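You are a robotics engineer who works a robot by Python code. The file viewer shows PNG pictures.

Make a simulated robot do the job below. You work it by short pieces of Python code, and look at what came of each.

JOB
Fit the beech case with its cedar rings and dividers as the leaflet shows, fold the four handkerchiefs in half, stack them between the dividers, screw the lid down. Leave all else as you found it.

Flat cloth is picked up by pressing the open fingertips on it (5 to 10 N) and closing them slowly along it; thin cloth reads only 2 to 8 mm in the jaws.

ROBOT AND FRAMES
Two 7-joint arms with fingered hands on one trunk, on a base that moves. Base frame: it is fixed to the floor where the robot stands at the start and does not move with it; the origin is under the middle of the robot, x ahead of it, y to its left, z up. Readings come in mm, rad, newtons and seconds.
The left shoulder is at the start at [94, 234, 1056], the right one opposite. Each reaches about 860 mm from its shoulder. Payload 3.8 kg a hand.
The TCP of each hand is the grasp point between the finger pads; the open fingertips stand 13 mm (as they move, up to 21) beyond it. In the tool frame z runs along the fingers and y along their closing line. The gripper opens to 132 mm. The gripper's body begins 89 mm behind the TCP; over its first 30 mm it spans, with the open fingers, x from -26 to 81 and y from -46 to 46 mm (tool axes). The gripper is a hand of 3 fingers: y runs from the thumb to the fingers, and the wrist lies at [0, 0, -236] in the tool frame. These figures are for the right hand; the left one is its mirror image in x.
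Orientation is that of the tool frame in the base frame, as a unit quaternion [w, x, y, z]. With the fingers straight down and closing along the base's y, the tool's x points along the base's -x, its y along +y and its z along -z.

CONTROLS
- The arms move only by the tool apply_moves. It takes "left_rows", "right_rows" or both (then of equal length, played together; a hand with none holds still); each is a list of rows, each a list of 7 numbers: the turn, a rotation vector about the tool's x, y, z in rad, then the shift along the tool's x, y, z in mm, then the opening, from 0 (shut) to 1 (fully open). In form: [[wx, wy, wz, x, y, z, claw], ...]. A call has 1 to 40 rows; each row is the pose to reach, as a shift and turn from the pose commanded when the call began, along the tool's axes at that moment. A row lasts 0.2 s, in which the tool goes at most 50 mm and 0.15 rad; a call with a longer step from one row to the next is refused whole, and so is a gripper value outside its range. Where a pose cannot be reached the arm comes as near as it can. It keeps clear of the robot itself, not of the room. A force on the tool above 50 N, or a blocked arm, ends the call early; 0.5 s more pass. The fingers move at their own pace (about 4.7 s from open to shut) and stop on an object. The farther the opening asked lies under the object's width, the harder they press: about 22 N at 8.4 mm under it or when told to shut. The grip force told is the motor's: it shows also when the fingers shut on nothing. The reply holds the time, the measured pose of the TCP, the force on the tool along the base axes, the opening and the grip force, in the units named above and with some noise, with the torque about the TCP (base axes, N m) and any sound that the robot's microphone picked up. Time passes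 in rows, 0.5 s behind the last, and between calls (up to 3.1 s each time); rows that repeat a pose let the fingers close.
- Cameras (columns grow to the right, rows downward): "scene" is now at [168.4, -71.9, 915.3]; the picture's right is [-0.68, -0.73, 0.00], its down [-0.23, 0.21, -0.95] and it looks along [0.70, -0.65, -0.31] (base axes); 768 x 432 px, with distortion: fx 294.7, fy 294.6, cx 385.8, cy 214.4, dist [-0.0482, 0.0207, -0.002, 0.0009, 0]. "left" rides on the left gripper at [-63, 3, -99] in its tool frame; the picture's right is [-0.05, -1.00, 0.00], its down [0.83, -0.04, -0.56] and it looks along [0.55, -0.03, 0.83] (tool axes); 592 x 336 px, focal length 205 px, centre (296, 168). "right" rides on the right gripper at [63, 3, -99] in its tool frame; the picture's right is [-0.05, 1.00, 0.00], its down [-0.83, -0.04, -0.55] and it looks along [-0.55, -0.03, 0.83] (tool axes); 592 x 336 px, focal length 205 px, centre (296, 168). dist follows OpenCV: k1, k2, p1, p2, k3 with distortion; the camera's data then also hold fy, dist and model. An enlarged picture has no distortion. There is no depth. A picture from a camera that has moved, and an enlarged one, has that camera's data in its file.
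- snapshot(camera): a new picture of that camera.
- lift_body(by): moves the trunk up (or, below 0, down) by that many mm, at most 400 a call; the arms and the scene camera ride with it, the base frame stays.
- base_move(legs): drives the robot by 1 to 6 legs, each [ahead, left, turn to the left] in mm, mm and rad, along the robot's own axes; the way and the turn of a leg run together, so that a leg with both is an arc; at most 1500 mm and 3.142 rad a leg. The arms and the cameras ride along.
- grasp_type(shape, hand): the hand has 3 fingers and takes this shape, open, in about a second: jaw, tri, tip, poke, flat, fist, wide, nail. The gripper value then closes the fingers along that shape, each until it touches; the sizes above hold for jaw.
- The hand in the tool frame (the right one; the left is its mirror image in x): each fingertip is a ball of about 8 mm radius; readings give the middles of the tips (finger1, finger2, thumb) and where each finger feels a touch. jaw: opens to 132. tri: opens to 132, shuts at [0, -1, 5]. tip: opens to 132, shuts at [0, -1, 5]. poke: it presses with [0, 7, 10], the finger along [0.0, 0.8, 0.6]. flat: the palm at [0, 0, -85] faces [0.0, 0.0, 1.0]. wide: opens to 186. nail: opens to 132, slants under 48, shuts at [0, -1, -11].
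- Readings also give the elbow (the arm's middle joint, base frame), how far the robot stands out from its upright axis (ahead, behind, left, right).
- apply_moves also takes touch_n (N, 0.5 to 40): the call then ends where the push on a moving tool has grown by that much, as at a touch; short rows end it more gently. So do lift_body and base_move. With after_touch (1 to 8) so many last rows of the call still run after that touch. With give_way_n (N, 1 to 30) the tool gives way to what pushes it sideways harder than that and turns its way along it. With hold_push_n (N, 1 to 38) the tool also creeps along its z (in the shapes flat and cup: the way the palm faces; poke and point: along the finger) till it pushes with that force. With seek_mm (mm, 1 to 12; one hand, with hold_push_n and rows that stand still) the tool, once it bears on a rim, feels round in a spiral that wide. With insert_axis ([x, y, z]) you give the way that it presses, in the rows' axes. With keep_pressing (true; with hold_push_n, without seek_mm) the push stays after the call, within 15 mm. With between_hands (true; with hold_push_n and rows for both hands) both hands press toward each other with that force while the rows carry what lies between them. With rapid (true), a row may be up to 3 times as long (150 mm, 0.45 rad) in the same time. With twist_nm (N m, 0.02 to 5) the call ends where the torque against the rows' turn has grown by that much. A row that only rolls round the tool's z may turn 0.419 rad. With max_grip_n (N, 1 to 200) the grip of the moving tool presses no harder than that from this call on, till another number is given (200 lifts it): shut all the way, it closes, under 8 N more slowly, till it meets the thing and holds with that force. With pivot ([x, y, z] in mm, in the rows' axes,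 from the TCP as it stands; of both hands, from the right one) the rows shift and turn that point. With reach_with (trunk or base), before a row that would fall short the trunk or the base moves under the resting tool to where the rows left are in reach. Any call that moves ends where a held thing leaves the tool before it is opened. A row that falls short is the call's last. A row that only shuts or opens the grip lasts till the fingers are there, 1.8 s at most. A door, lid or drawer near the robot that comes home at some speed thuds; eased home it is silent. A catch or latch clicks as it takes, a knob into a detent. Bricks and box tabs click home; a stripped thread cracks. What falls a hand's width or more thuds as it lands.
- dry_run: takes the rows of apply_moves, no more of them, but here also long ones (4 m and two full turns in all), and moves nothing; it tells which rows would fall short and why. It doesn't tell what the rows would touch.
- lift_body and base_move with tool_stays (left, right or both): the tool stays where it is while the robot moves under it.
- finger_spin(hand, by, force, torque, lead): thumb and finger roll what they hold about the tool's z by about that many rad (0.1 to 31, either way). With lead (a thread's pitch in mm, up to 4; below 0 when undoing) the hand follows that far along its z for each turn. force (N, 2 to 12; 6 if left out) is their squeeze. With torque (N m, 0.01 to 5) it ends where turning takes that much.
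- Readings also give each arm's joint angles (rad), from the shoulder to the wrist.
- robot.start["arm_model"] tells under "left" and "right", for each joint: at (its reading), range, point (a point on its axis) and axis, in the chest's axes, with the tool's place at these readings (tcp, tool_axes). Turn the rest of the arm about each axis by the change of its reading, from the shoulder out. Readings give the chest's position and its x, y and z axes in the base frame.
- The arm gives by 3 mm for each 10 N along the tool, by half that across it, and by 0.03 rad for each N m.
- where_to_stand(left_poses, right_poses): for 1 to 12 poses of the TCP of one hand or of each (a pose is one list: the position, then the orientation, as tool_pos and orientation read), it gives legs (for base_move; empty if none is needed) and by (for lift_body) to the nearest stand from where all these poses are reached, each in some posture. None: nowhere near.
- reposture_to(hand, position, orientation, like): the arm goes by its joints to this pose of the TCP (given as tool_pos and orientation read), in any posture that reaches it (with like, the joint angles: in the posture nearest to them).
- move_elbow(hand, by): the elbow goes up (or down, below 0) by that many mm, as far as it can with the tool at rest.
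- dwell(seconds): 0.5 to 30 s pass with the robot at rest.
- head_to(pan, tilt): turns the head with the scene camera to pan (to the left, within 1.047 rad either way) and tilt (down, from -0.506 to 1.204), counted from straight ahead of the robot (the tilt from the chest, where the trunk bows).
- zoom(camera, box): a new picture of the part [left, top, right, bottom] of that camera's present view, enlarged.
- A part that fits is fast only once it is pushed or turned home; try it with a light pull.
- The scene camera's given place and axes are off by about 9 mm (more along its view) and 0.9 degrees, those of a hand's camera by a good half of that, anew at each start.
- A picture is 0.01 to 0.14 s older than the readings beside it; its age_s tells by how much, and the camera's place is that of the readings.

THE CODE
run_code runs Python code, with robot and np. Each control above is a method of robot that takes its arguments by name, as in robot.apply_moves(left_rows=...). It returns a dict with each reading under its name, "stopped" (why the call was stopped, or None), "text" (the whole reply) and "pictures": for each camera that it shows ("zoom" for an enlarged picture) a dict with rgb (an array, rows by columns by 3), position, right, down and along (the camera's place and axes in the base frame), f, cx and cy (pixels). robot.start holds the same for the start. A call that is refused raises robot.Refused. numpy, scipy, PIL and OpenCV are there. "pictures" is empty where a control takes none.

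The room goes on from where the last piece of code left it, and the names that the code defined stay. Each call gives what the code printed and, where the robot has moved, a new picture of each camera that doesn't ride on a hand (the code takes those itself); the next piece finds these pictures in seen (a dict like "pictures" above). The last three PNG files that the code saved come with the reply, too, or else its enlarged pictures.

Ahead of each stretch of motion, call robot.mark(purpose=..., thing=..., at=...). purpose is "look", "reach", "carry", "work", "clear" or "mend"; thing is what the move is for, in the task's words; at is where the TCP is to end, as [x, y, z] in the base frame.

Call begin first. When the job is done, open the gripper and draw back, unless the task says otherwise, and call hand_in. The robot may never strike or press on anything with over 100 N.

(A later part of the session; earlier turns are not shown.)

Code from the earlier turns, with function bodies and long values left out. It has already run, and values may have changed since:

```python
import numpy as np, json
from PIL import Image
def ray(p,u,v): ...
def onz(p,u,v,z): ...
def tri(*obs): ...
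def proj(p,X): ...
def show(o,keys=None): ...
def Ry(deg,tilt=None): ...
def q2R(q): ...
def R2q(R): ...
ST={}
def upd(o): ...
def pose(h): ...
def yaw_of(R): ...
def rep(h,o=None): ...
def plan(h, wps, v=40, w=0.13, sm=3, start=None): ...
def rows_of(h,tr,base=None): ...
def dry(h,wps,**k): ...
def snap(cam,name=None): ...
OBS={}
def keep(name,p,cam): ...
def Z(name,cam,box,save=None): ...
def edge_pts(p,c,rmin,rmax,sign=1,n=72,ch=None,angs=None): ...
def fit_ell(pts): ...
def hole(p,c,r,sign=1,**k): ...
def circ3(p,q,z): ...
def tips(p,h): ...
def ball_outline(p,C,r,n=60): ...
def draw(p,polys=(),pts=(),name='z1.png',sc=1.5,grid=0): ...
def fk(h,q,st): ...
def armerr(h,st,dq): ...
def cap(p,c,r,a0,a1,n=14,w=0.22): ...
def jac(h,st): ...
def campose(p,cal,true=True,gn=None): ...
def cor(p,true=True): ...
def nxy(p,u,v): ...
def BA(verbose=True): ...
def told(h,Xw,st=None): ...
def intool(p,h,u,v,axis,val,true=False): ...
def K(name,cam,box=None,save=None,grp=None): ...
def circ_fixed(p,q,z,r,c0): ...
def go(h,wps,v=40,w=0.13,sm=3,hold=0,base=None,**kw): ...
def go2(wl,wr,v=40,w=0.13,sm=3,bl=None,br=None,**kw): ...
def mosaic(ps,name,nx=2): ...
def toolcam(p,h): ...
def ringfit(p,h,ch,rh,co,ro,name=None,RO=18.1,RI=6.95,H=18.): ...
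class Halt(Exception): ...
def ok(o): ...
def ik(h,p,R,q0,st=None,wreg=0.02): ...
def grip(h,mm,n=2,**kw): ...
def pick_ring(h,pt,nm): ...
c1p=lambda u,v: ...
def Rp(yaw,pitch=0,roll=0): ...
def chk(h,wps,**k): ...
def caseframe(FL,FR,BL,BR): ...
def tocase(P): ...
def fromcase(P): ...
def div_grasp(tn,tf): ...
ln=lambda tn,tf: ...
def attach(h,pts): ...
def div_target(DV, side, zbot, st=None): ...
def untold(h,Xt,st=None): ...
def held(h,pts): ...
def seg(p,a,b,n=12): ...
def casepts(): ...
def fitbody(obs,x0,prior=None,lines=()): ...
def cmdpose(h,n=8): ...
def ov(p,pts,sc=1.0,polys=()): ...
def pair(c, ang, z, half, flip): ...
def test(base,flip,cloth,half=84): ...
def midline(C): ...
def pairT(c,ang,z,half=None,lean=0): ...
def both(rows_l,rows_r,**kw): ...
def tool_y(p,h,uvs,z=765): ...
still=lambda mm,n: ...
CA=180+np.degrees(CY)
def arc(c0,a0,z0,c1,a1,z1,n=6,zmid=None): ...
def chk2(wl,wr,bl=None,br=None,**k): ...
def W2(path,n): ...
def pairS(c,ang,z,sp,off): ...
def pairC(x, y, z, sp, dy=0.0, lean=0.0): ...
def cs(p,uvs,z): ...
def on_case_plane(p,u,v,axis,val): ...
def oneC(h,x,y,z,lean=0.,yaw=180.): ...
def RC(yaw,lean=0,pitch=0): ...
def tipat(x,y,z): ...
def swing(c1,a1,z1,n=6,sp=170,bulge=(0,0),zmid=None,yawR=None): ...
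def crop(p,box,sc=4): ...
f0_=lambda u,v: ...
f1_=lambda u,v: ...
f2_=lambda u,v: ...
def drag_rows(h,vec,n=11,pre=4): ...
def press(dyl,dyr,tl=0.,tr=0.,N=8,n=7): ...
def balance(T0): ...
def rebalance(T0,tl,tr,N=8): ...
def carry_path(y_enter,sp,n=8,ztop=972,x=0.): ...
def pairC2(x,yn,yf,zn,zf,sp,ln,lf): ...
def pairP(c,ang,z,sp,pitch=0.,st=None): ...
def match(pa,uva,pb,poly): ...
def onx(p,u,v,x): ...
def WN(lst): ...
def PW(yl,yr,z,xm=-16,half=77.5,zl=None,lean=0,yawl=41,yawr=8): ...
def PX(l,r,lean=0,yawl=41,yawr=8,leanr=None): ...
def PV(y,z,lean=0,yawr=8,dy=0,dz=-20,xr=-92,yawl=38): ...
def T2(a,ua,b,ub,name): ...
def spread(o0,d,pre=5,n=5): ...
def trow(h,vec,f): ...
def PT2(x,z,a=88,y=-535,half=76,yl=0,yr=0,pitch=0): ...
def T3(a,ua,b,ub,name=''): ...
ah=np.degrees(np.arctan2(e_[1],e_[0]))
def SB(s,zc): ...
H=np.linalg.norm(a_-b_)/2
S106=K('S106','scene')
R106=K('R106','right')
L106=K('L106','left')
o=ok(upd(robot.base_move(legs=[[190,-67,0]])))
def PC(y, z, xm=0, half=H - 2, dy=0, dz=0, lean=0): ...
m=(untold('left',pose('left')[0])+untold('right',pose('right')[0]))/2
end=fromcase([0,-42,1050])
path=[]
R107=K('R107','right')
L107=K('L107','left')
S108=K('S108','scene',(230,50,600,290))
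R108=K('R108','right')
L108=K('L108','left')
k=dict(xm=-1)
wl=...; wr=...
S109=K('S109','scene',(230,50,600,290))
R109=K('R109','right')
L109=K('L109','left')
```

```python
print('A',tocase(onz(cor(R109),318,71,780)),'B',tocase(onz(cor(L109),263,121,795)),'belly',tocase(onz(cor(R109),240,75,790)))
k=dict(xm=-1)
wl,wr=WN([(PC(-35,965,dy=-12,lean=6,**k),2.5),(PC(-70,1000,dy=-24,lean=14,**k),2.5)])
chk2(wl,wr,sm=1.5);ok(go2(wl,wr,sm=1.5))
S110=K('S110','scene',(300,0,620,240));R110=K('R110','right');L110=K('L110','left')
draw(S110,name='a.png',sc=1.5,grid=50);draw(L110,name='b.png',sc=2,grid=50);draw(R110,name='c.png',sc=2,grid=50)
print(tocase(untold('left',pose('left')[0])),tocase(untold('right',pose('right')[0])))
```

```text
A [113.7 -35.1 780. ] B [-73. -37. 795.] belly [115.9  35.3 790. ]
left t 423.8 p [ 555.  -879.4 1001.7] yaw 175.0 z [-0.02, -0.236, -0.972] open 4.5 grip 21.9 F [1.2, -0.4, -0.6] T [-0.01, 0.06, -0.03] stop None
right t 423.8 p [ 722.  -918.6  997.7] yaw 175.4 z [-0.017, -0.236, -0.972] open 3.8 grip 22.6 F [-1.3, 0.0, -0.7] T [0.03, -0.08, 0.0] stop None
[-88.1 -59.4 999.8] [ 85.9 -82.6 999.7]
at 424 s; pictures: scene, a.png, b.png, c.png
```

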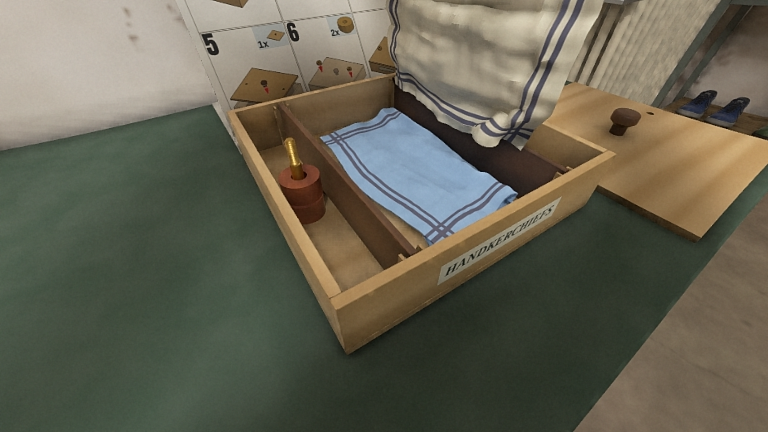

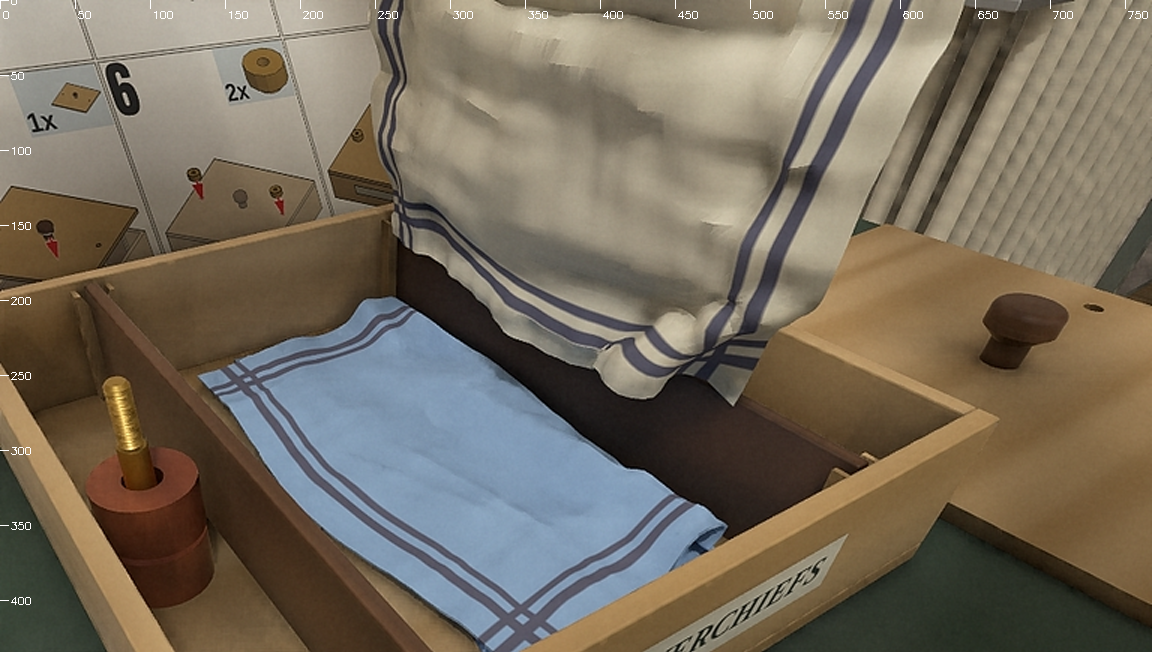

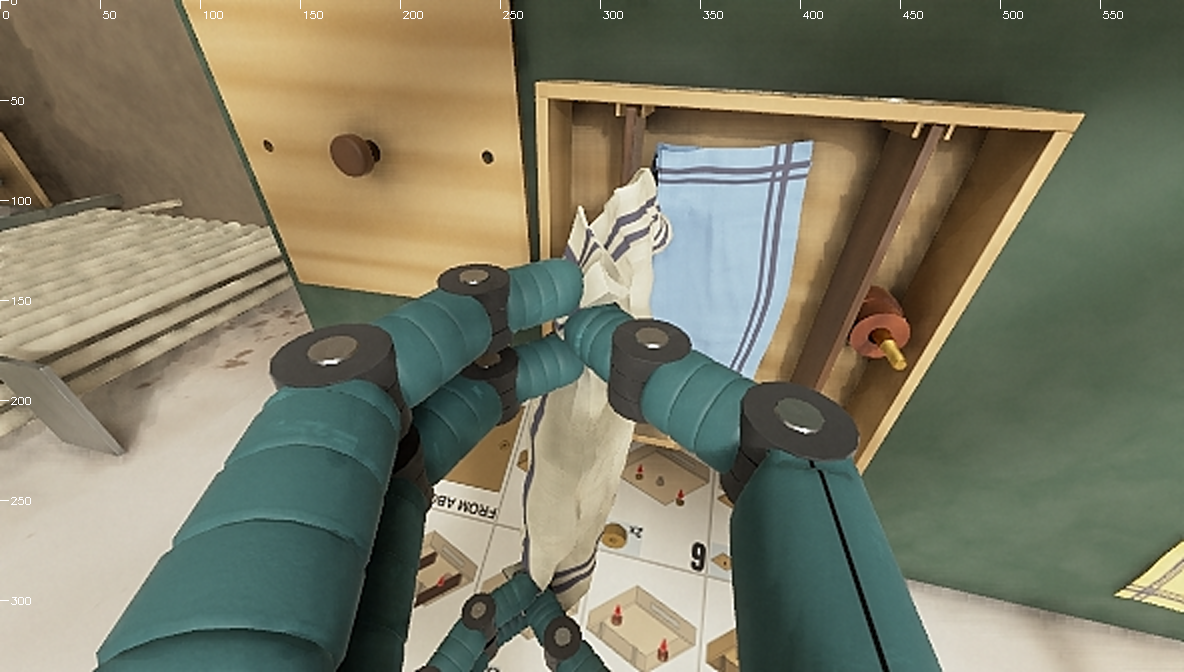

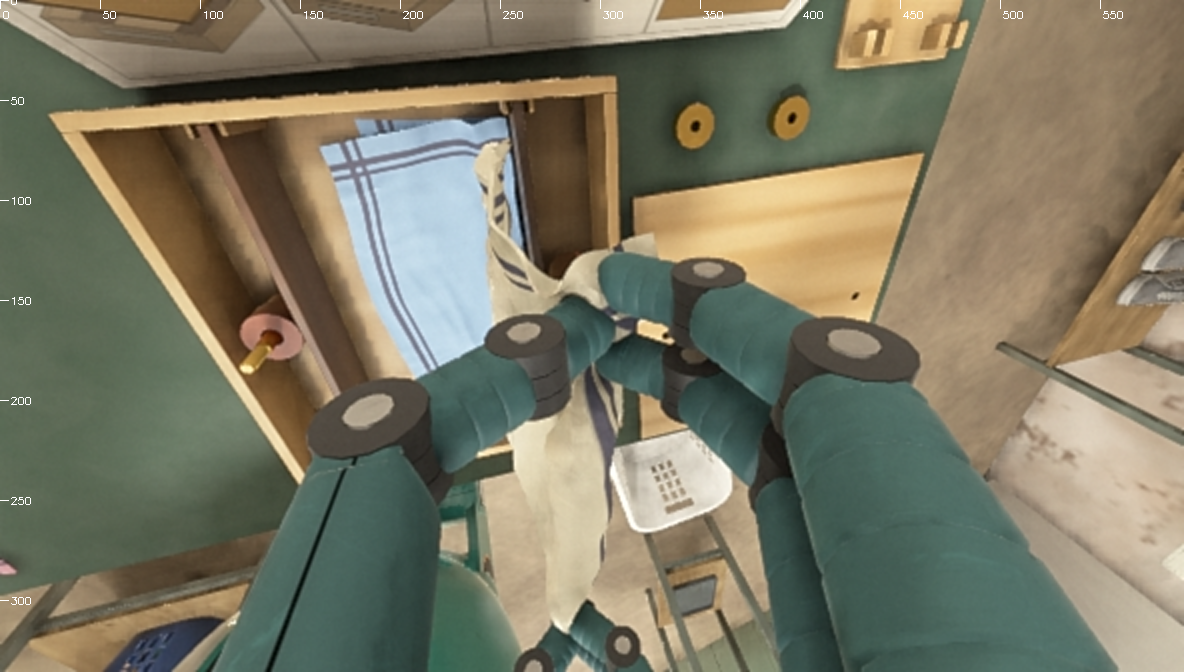

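```python
k=dict(xm=-1)
wl,wr=WN([(PC(-60,972,dy=-24,lean=14,**k),2.5),(PC(-50,940,dy=-20,lean=12,**k),2.5),(PC(-25,908,dy=-14,lean=8,**k),2.5),(PC(5,882,dy=-8,lean=4,**k),2.5),(PC(35,862,dy=-4,**k),2.5)])
chk2(wl,wr,sm=1.5)
robot.mark(purpose='work',thing='fold the white handkerchief into the case: lay the lower half',at=[float(x) for x in wr[-1]['p']])
ok(go2(wl,wr,sm=1.5))
S111=K('S111','scene',(230,50,600,290));R111=K('R111','right');L111=K('L111','left')
draw(S111,name='a.png',sc=1.5,grid=50);draw(L111,name='b.png',sc=2,grid=50);draw(R111,name='c.png',sc=2,grid=50)
print(tocase(untold('left',pose('left')[0])),tocase(untold('right',pose('right')[0])))
```

```text
left t 427.4 p [ 563.6 -783.2  863.5] yaw 175.2 z [-0.006, -0.002, -1.0] open 4.5 grip 21.7 F [0.5, -0.6, -0.5] T [0.07, 0.09, 0.0] stop None
right t 427.4 p [ 730.6 -804.   859.6] yaw 175.1 z [-0.002, -0.006, -1.0] open 3.8 grip 22.3 F [-0.3, -0.5, -0.1] T [0.09, -0.06, -0.02] stop None
[-87.3  37.5 862. ] [ 85.4  32.6 861.5]
at 427 s; pictures: scene, a.png, b.png, c.png
```

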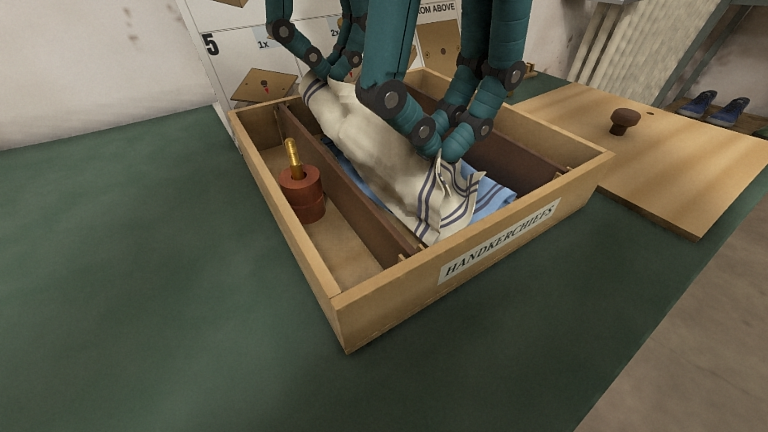

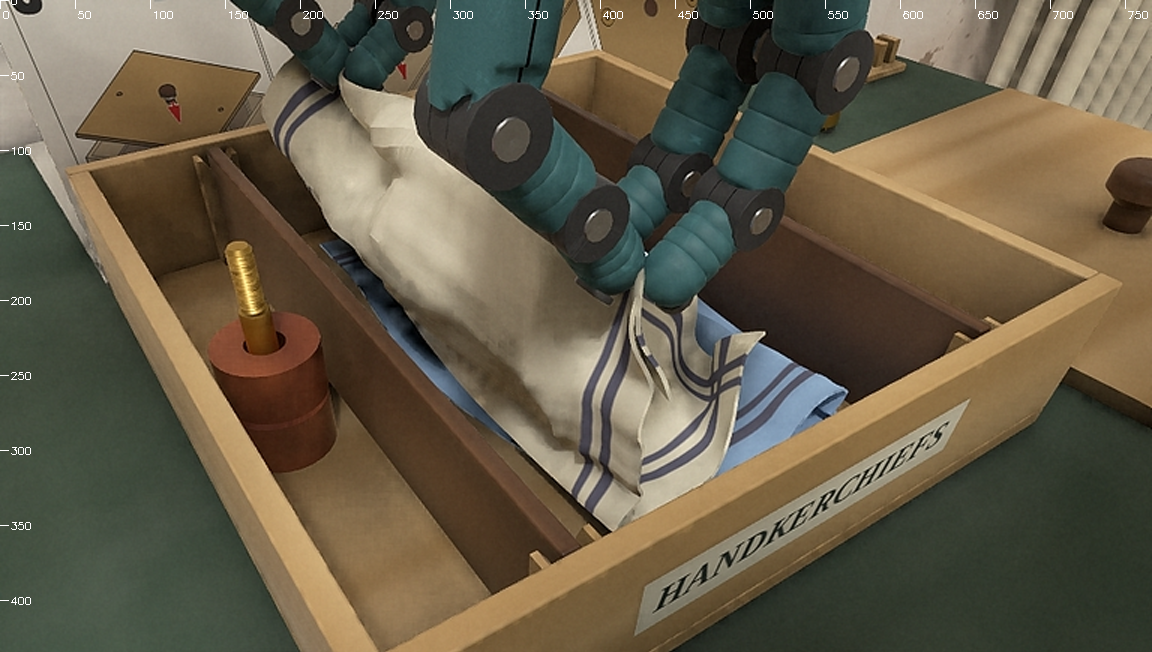

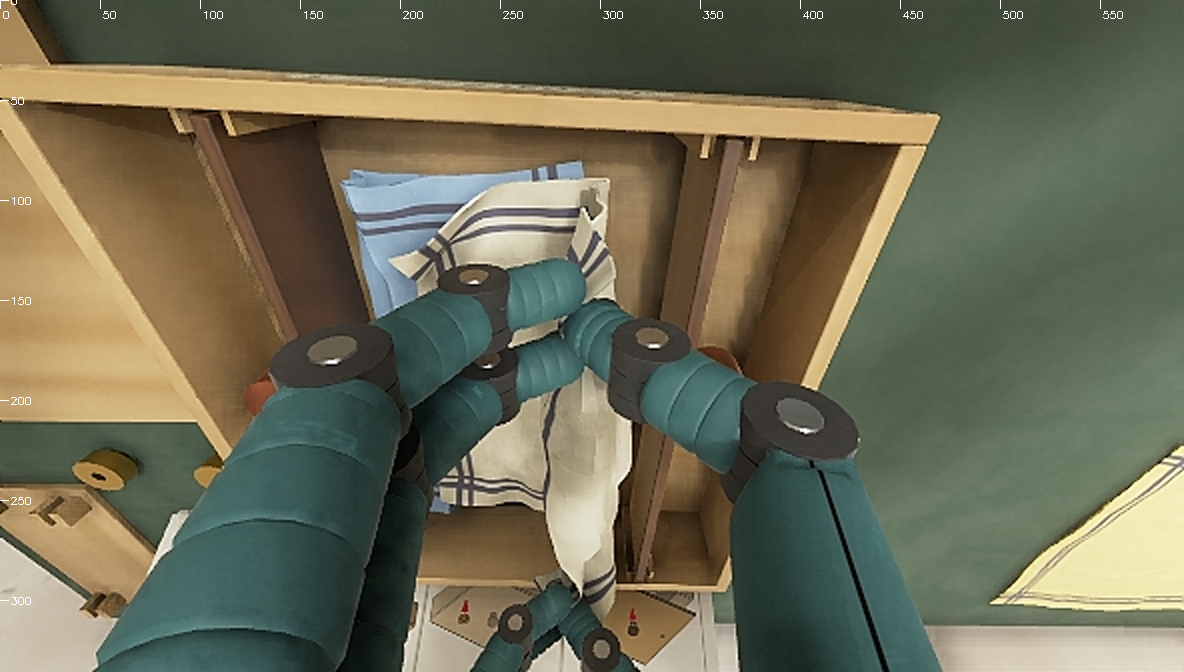

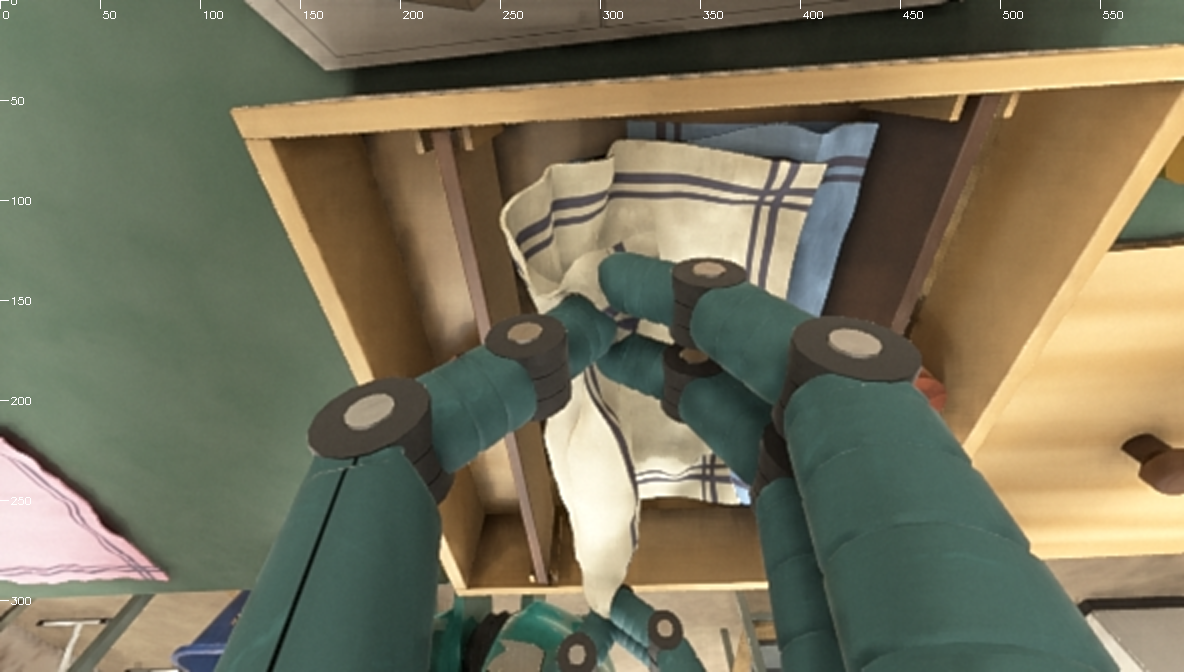

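```python
import inspect
K('L112','left');K('R112','right');K('S112','scene')
import cv2
a=ST
def up(n,s=2): 
    p=globals().get('P',None)
    return None
```

```text
at 427 s; pictures: none, as the robot has not moved
```

```python
draw(OBS['L112'],name='z1.png',sc=2,grid=50);draw(OBS['R112'],name='z2.png',sc=2,grid=50)
K('S112z','scene',[300,150,620,330],save='z3.png')
```

```text
at 427 s; pictures: z1.png, z2.png, z3.png
```

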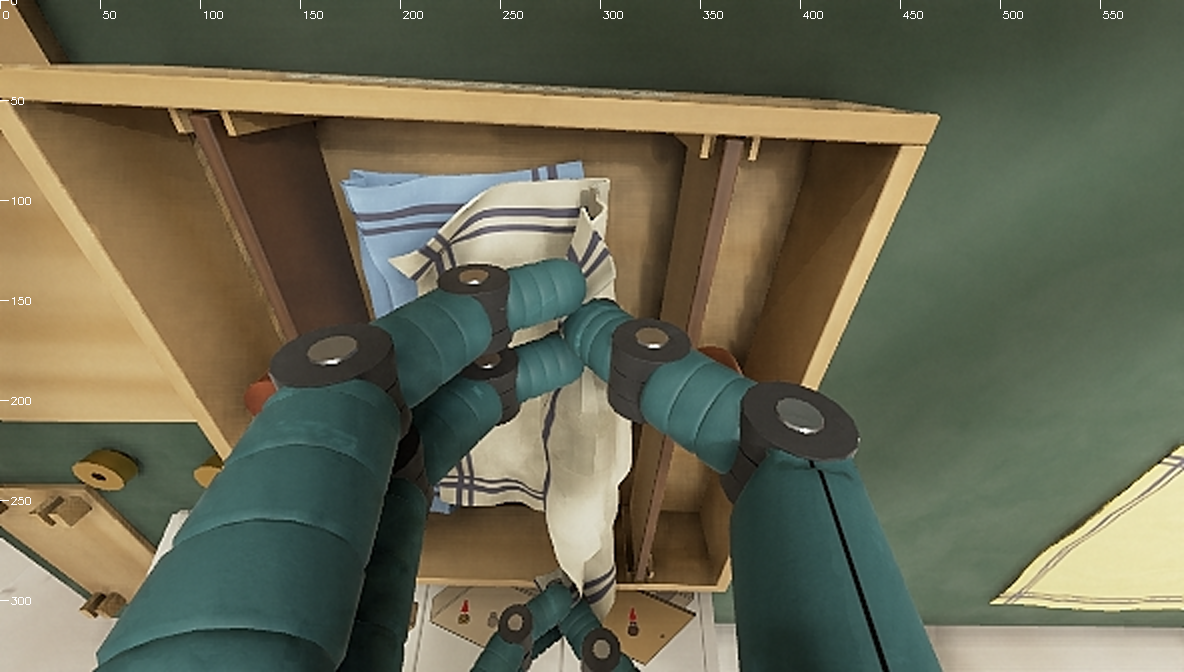

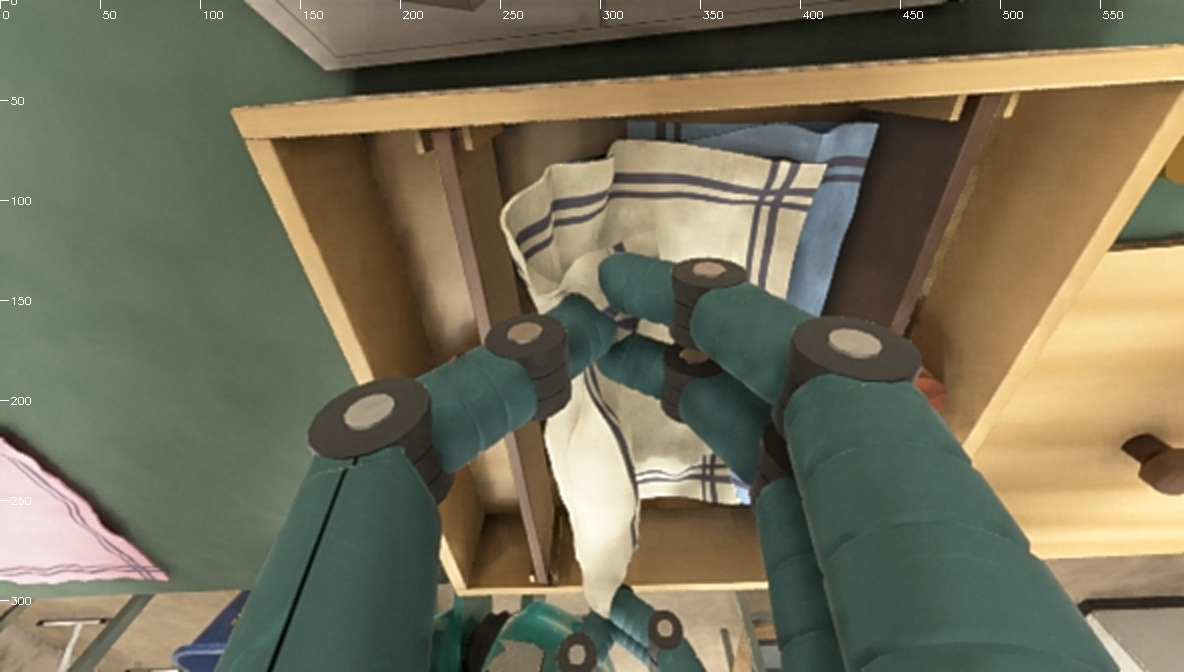

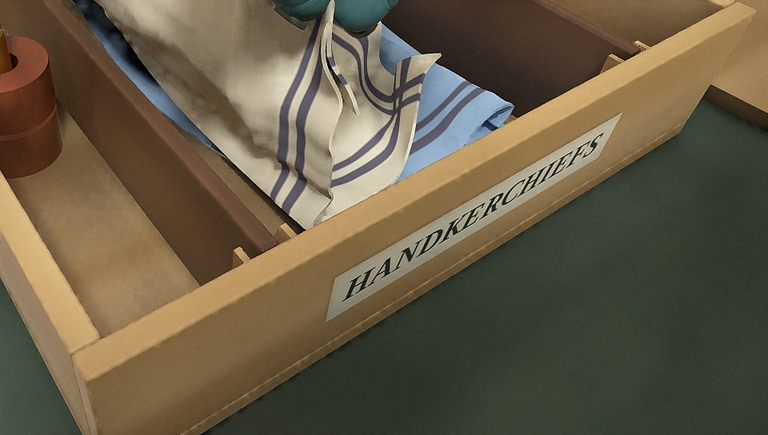

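```python
K('L112a','left',[170,60,330,150],grp='L112');K('R112a','right',[240,50,440,165],grp='R112')
K('L112b','left',[200,215,340,315],grp='L112');K('R112b','right',[260,215,400,315],grp='R112')
for n in ['L112a','R112a','L112b','R112b']: print(n,OBS[n]['rgb'].shape)
mosaic([OBS['L112a'],OBS['R112a'],OBS['L112b'],OBS['R112b']],'z1.png')
B=T2(OBS['L112'],(194,128.5),OBS['S112z'],(441,55),'B')
A=T2(OBS['R112'],(413,82),OBS['L112'],(219,251),'A')
for z in (775,782,790):
    print(z,tocase(onz(cor(OBS['R112']),413,82,z)),tocase(onz(cor(OBS['L112']),305,90,z)),tocase(onz(cor(OBS['R112']),305,77,z)))
```

```text
L112a (336, 592, 3)
R112a (336, 592, 3)
L112b (336, 592, 3)
R112b (336, 592, 3)
B [-81.9 -38.6 806. ] [0.0, 0.0]
A [106.6 -57.3 784.7] [1.5, 1.5]
775 [104.4 -64.  775. ] [-107.8   47.6  775. ] [113.3  24.5 775. ]
782 [105.9 -60.4 782. ] [-109.4   47.3  782. ] [114.5  24.7 782. ]
790 [107.6 -56.2 790. ] [-111.1   46.8  790. ] [115.9  24.9 790. ]
at 427 s; pictures: z1.png
```

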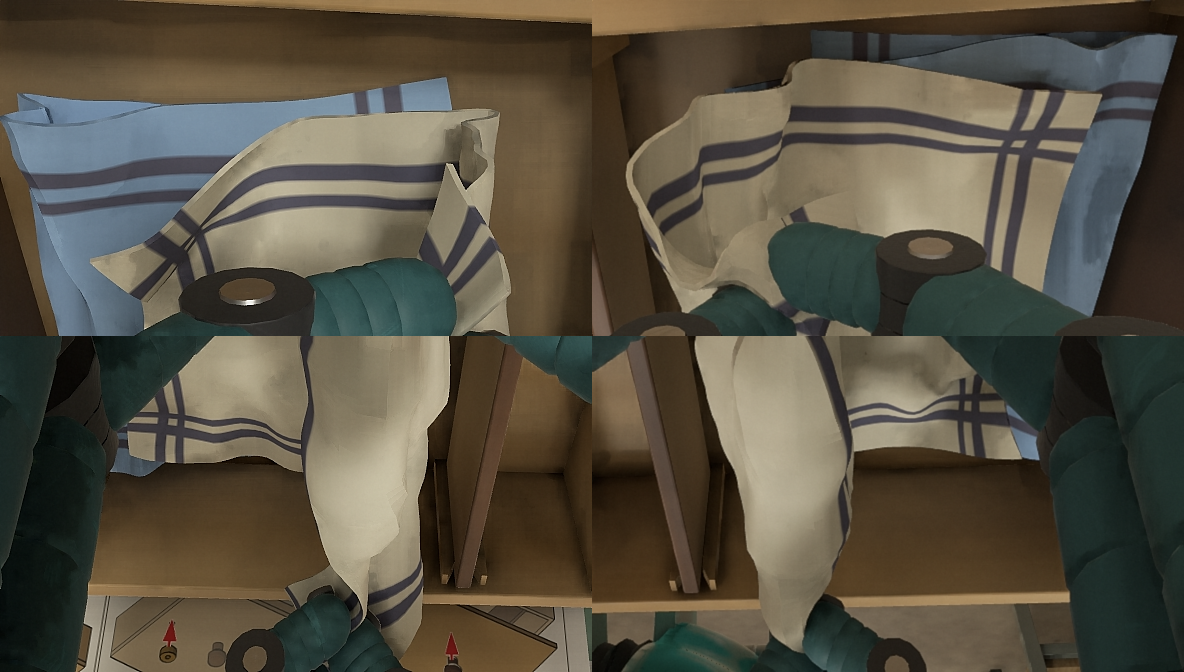

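```python
fin=PC(-2,812,xm=0,dy=0)
robot.mark(purpose='work',thing='white handkerchief',at=[float(v) for v in fromcase([-87,-2,812])])
wl,wr=WN([(PC(52,848,xm=-1,dy=-4),3),(PC(25,826,xm=0,dy=-2),3),(fin,3)])
chk2(wl,wr);o=ok(go2(wl,wr,sm=2))
K('L113','left');K('R113','right');K('S113','scene',[300,150,620,330])
draw(OBS['L113'],name='z1.png',sc=2,grid=50);draw(OBS['R113'],name='z2.png',sc=2,grid=50);Image.fromarray(OBS['S113']['rgb']).save('z3.png')
```

```text
left t 430.1 p [ 560.6 -822.6  813.2] yaw 175.6 z [0.006, 0.004, -1.0] open 4.5 grip 22.2 F [0.9, -0.2, -0.5] T [0.0, 0.07, 0.0] stop None
right t 430.1 p [ 729.  -838.2  810. ] yaw 175.5 z [0.004, 0.002, -1.0] open 3.8 grip 22.3 F [-0.9, -0.1, -0.2] T [0.04, -0.06, 0.0] stop None
at 430 s; pictures: scene, z1.png, z2.png, z3.png
```

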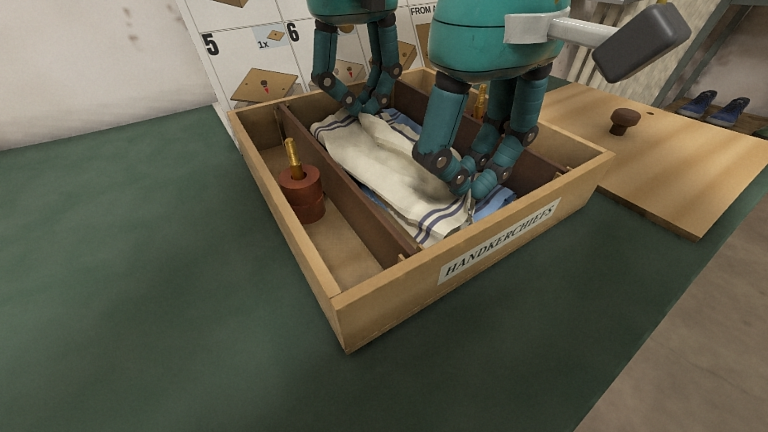

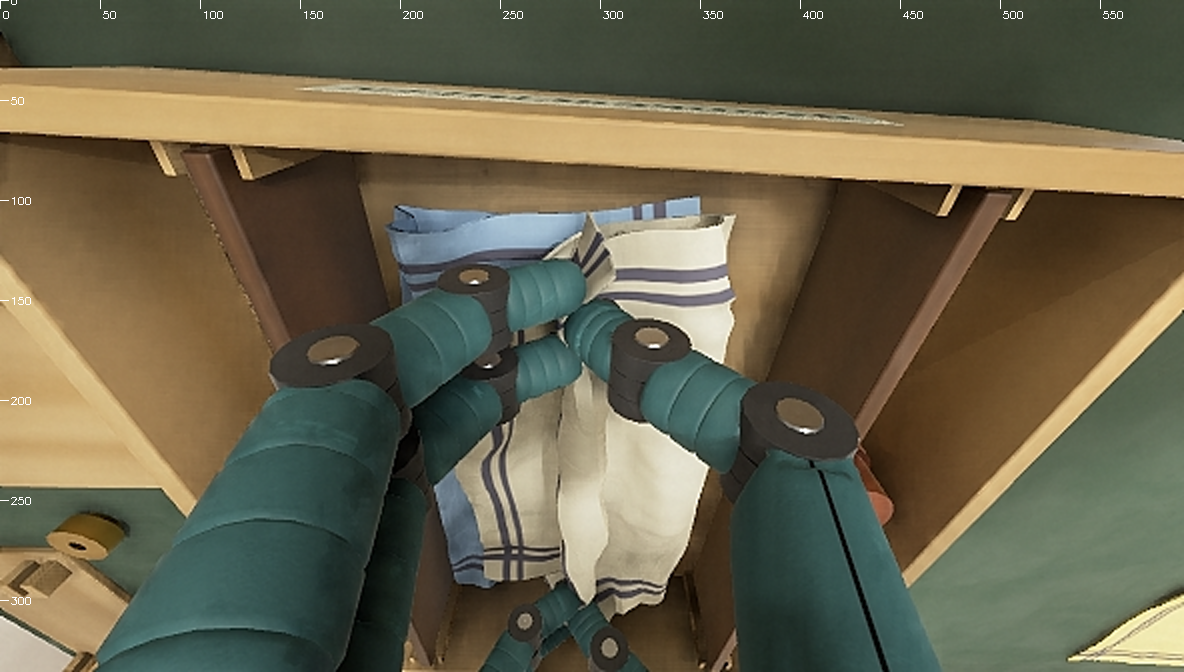

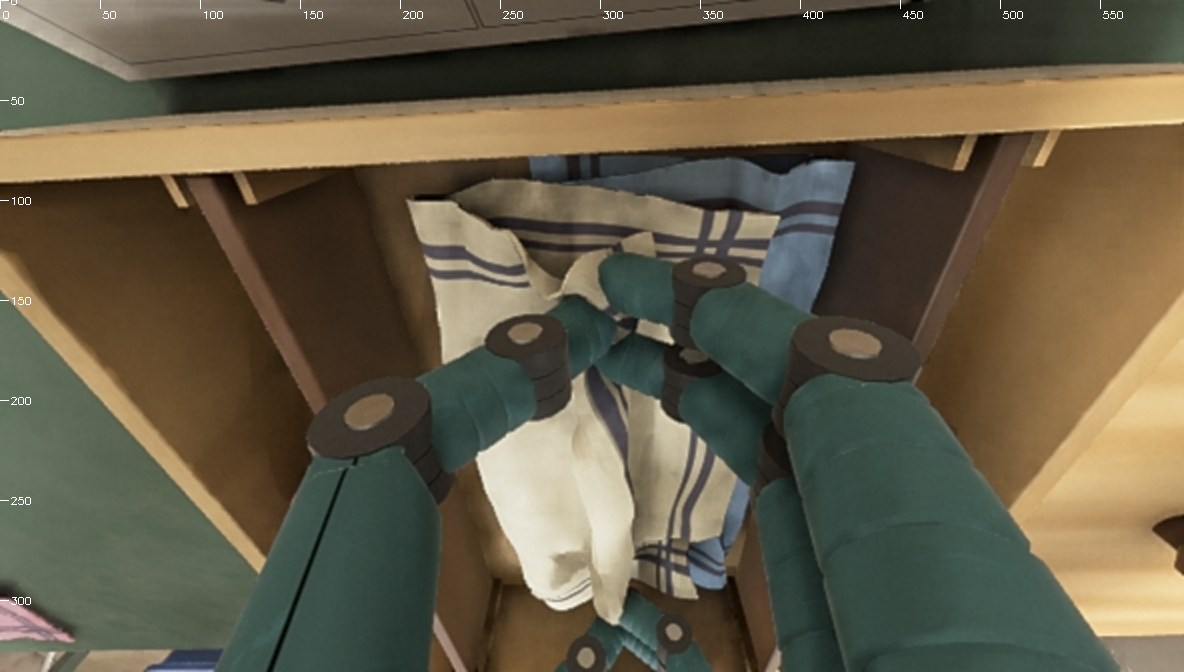

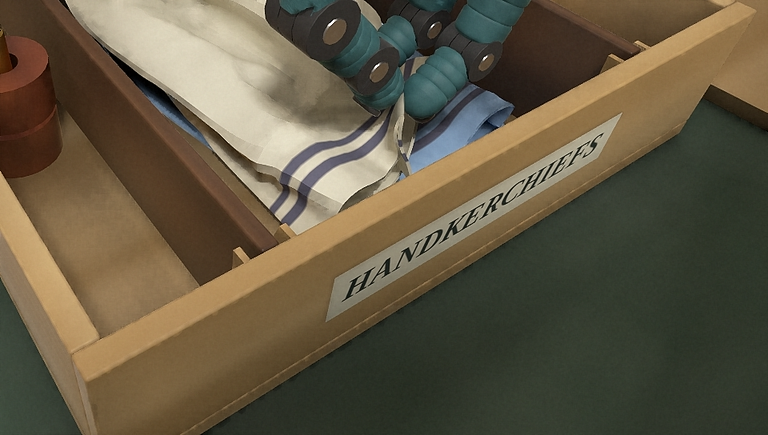

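```python
K('L113a','left',[240,85,380,185],grp='L113');K('R113a','right',[250,70,410,175],grp='R113')
K('L113b','left',[215,250,345,336],grp='L113');K('R113b','right',[250,245,380,336],grp='R113')
mosaic([OBS['L113a'],OBS['R113a'],OBS['L113b'],OBS['R113b']],'z1.png')
K('S113b','scene',[300,90,460,200],save='z2.png')
K('S113c','scene',[410,160,520,250],save='z3.png')
for z in (780,790,800):
    print(z,tocase(onz(cor(OBS['R113']),390,107,z)),tocase(onz(cor(OBS['R113']),326,116,z)),tocase(onz(cor(OBS['R113']),203,100,z)),tocase(onz(cor(OBS['L113']),367,107,z)))
```

```text
780 [105. -59. 780.] [101.2 -20.2 780. ] [114.5  54.3 780. ] [-112.    43.9  780. ]
790 [108.2 -54.7 790. ] [104.6 -19.  790. ] [116.9  49.5 790. ] [-114.9   40.2  790. ]
800 [111.3 -50.4 800. ] [108.1 -17.8 800. ] [119.3  44.8 800. ] [-117.8   36.5  800. ]
at 430 s; pictures: z1.png, z2.png, z3.png
```

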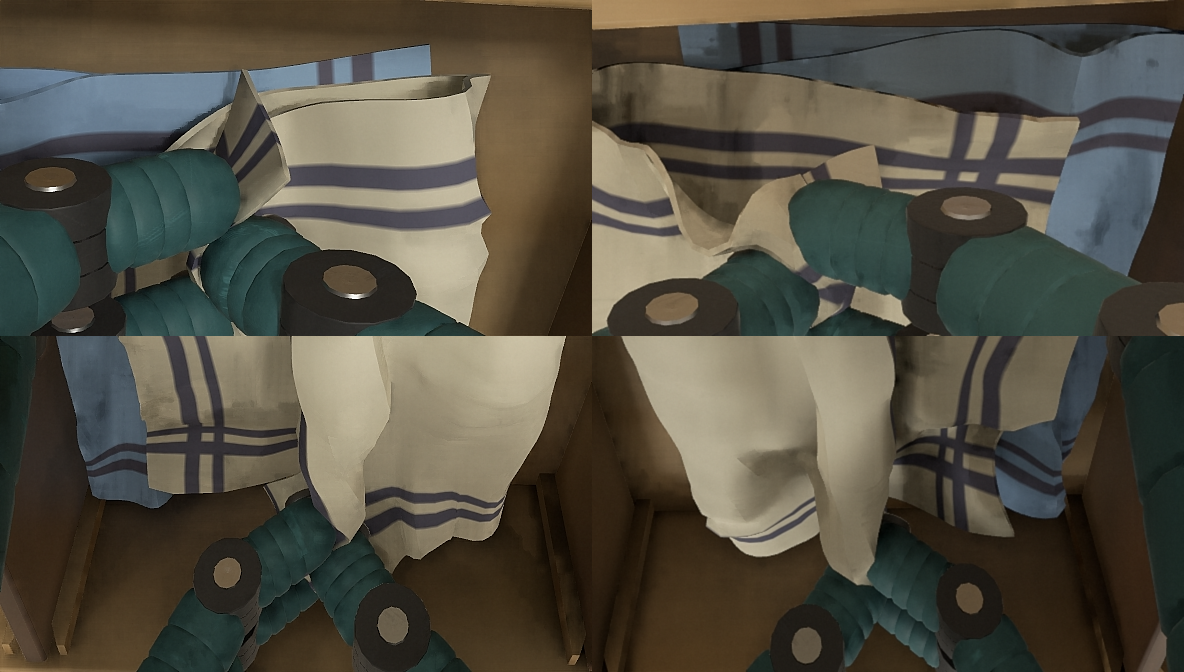

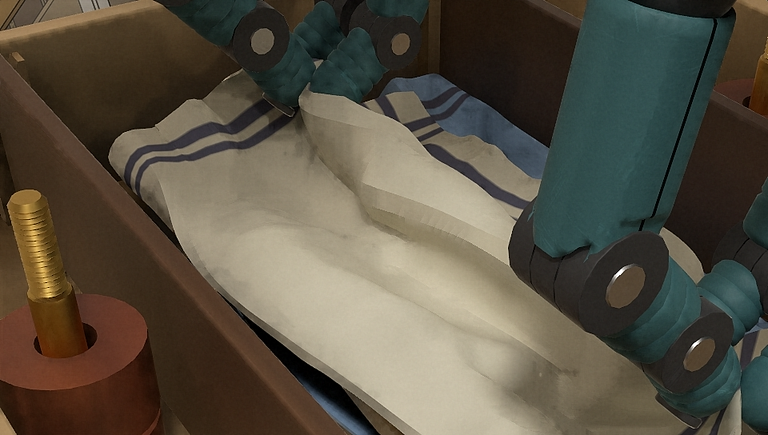

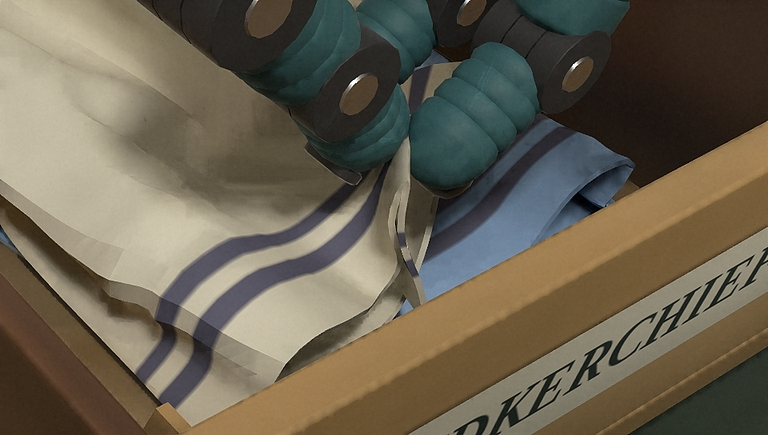

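```python
K('R113c','right',[255,165,375,265],grp='R113');K('L113c','left',[230,185,350,285],grp='L113')
a=cv2.resize(OBS['R113c']['rgb'],None,fx=1.6,fy=1.6,interpolation=cv2.INTER_CUBIC);b=cv2.resize(OBS['L113c']['rgb'],None,fx=1.6,fy=1.6,interpolation=cv2.INTER_CUBIC)
mosaic([a,b],'z1.png',nx=1)
K('S113d','scene',[440,180,500,225],save='z2.png')
K('S113e','scene',[345,100,435,165],save='z3.png')
```

```text
at 430 s; pictures: z1.png, z2.png, z3.png
```

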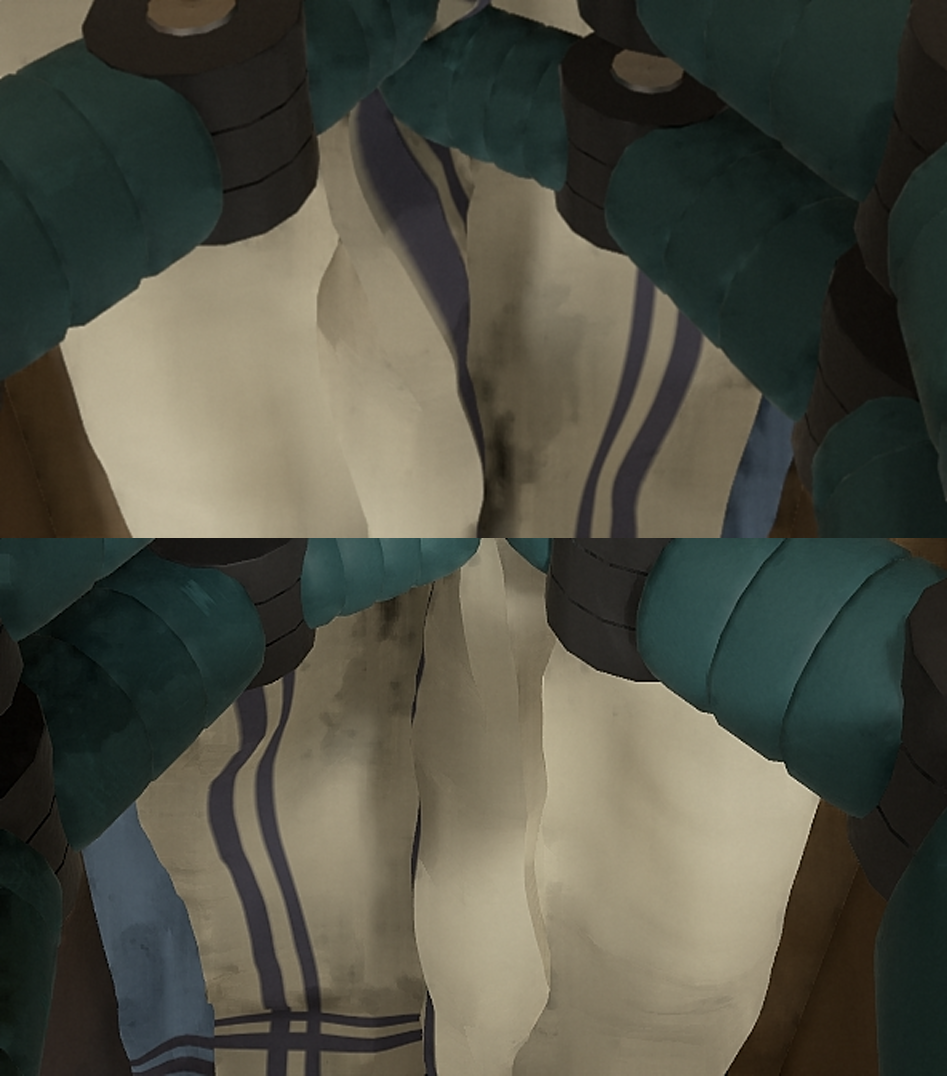

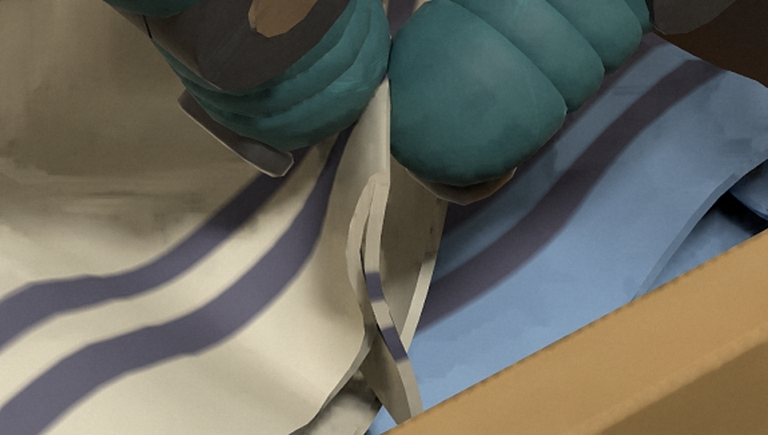

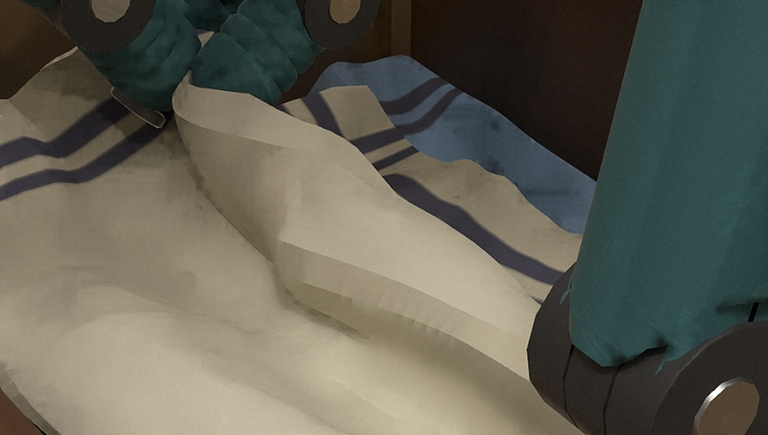

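```python
robot.mark(purpose='work',thing='white handkerchief',at=[float(v) for v in fromcase([-87,-28,822])])
wl,wr=WN([(PC(-12,826,xm=0,lean=10),2),(PC(-29,825,xm=0,lean=22),3)])
chk2(wl,wr);o=ok(go2(wl,wr,sm=2))
K('L114','left');K('R114','right');K('S114','scene',[300,100,540,260])
draw(OBS['L114'],name='z1.png',sc=2,grid=50);draw(OBS['R114'],name='z2.png',sc=2,grid=50);Image.fromarray(OBS['S114']['rgb']).save('z3.png')
```

```text
left t 432.0 p [ 559.1 -849.8  826.4] yaw 175.3 z [-0.039, -0.374, -0.927] open 4.2 grip 21.5 F [0.6, -0.1, -0.3] T [-0.03, 0.07, -0.02] stop None
right t 432.0 p [ 727.3 -865.4  822.8] yaw 175.1 z [-0.036, -0.374, -0.927] open 3.8 grip 22.7 F [-0.3, 0.0, -0.9] T [-0.03, -0.03, -0.01] stop None
at 432 s; pictures: scene, z1.png, z2.png, z3.png
```

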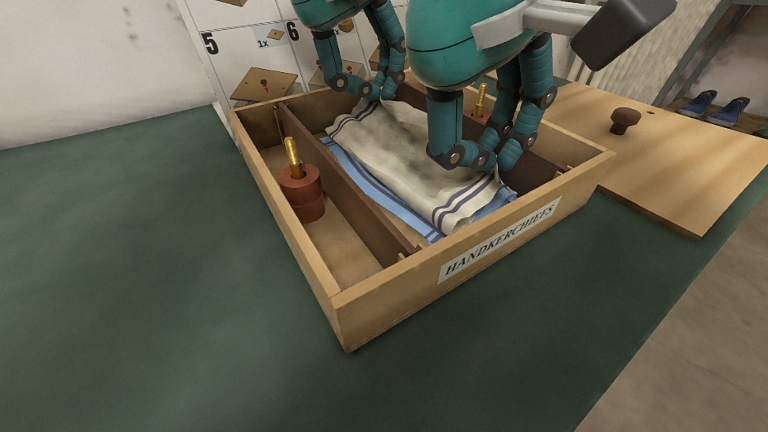

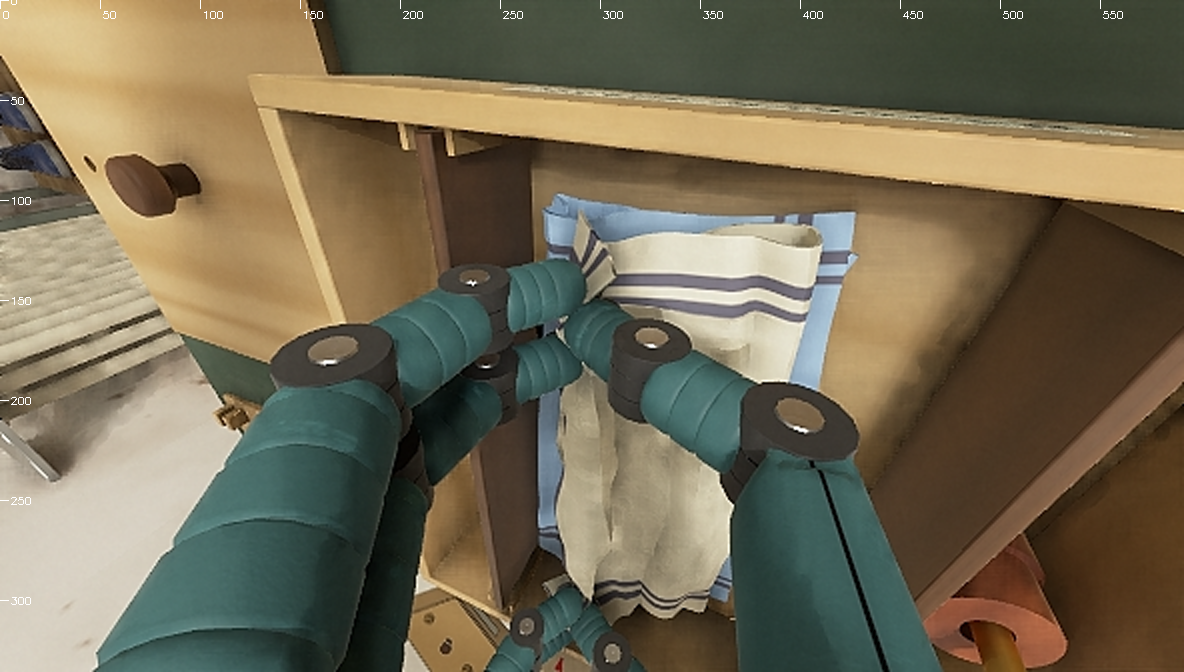

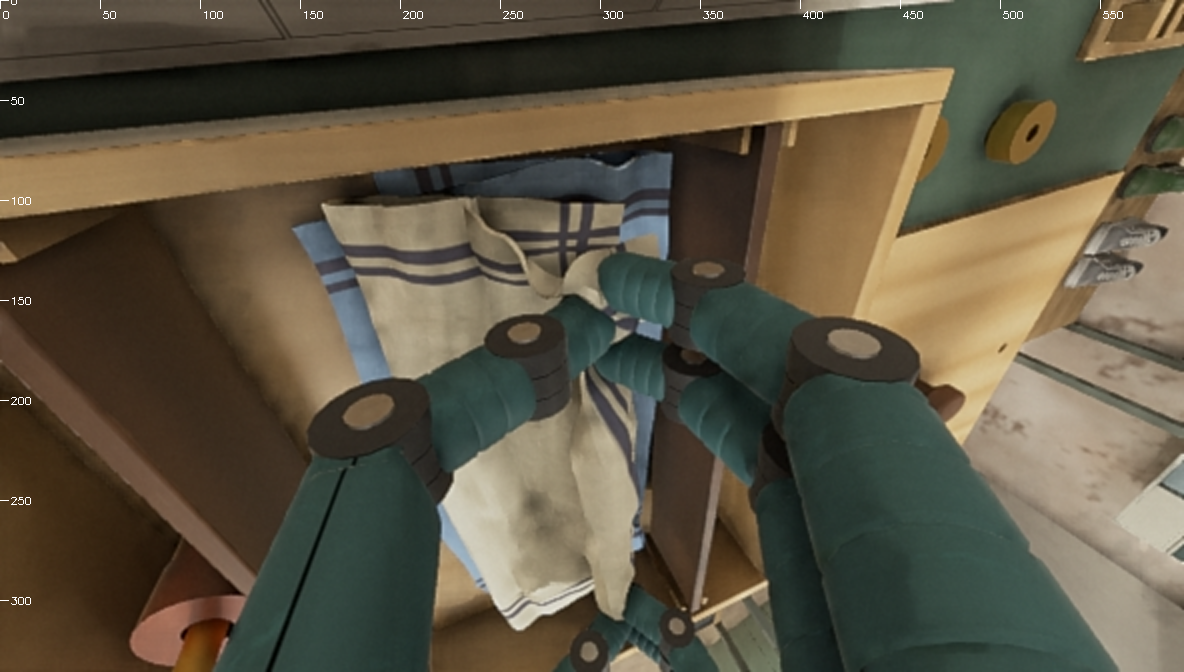

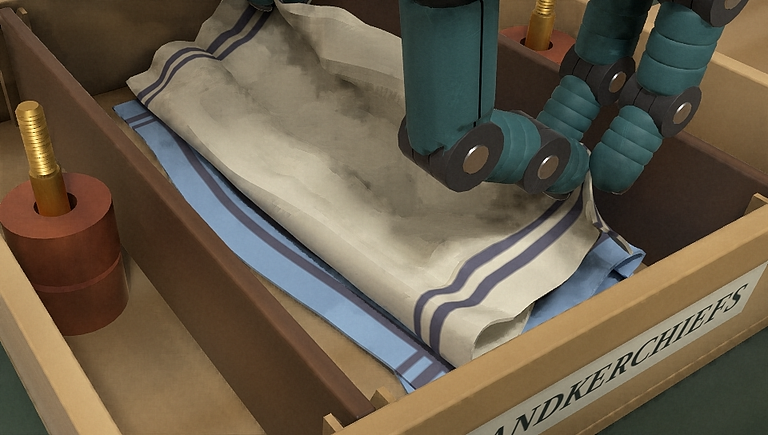

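```python
robot.mark(purpose='work',thing='white handkerchief',at=[float(v) for v in fromcase([-87,-15,801])])
wl,wr=WN([(PC(-28,814,xm=0,lean=22),2),(PC(-15,801,xm=0,lean=16),4)])
chk2(wl,wr);o=ok(go2(wl,wr,sm=2))
K('L115','left');K('R115','right');K('S115','scene',[300,100,540,260])
draw(OBS['L115'],name='z1.png',sc=2,grid=50);draw(OBS['R115'],name='z2.png',sc=2,grid=50);Image.fromarray(OBS['S115']['rgb']).save('z3.png')
```

```text
left t 433.8 p [ 559.6 -835.9  803. ] yaw 174.9 z [-0.018, -0.279, -0.96] open 4.2 grip 21.7 F [0.6, -0.4, -0.1] T [0.02, 0.08, -0.02] stop None
right t 433.8 p [ 727.5 -852.4  799.7] yaw 175.4 z [-0.023, -0.273, -0.962] open 3.8 grip 21.9 F [-0.5, -0.4, -0.3] T [0.06, -0.07, 0.0] stop None
at 434 s; pictures: scene, z1.png, z2.png, z3.png
```

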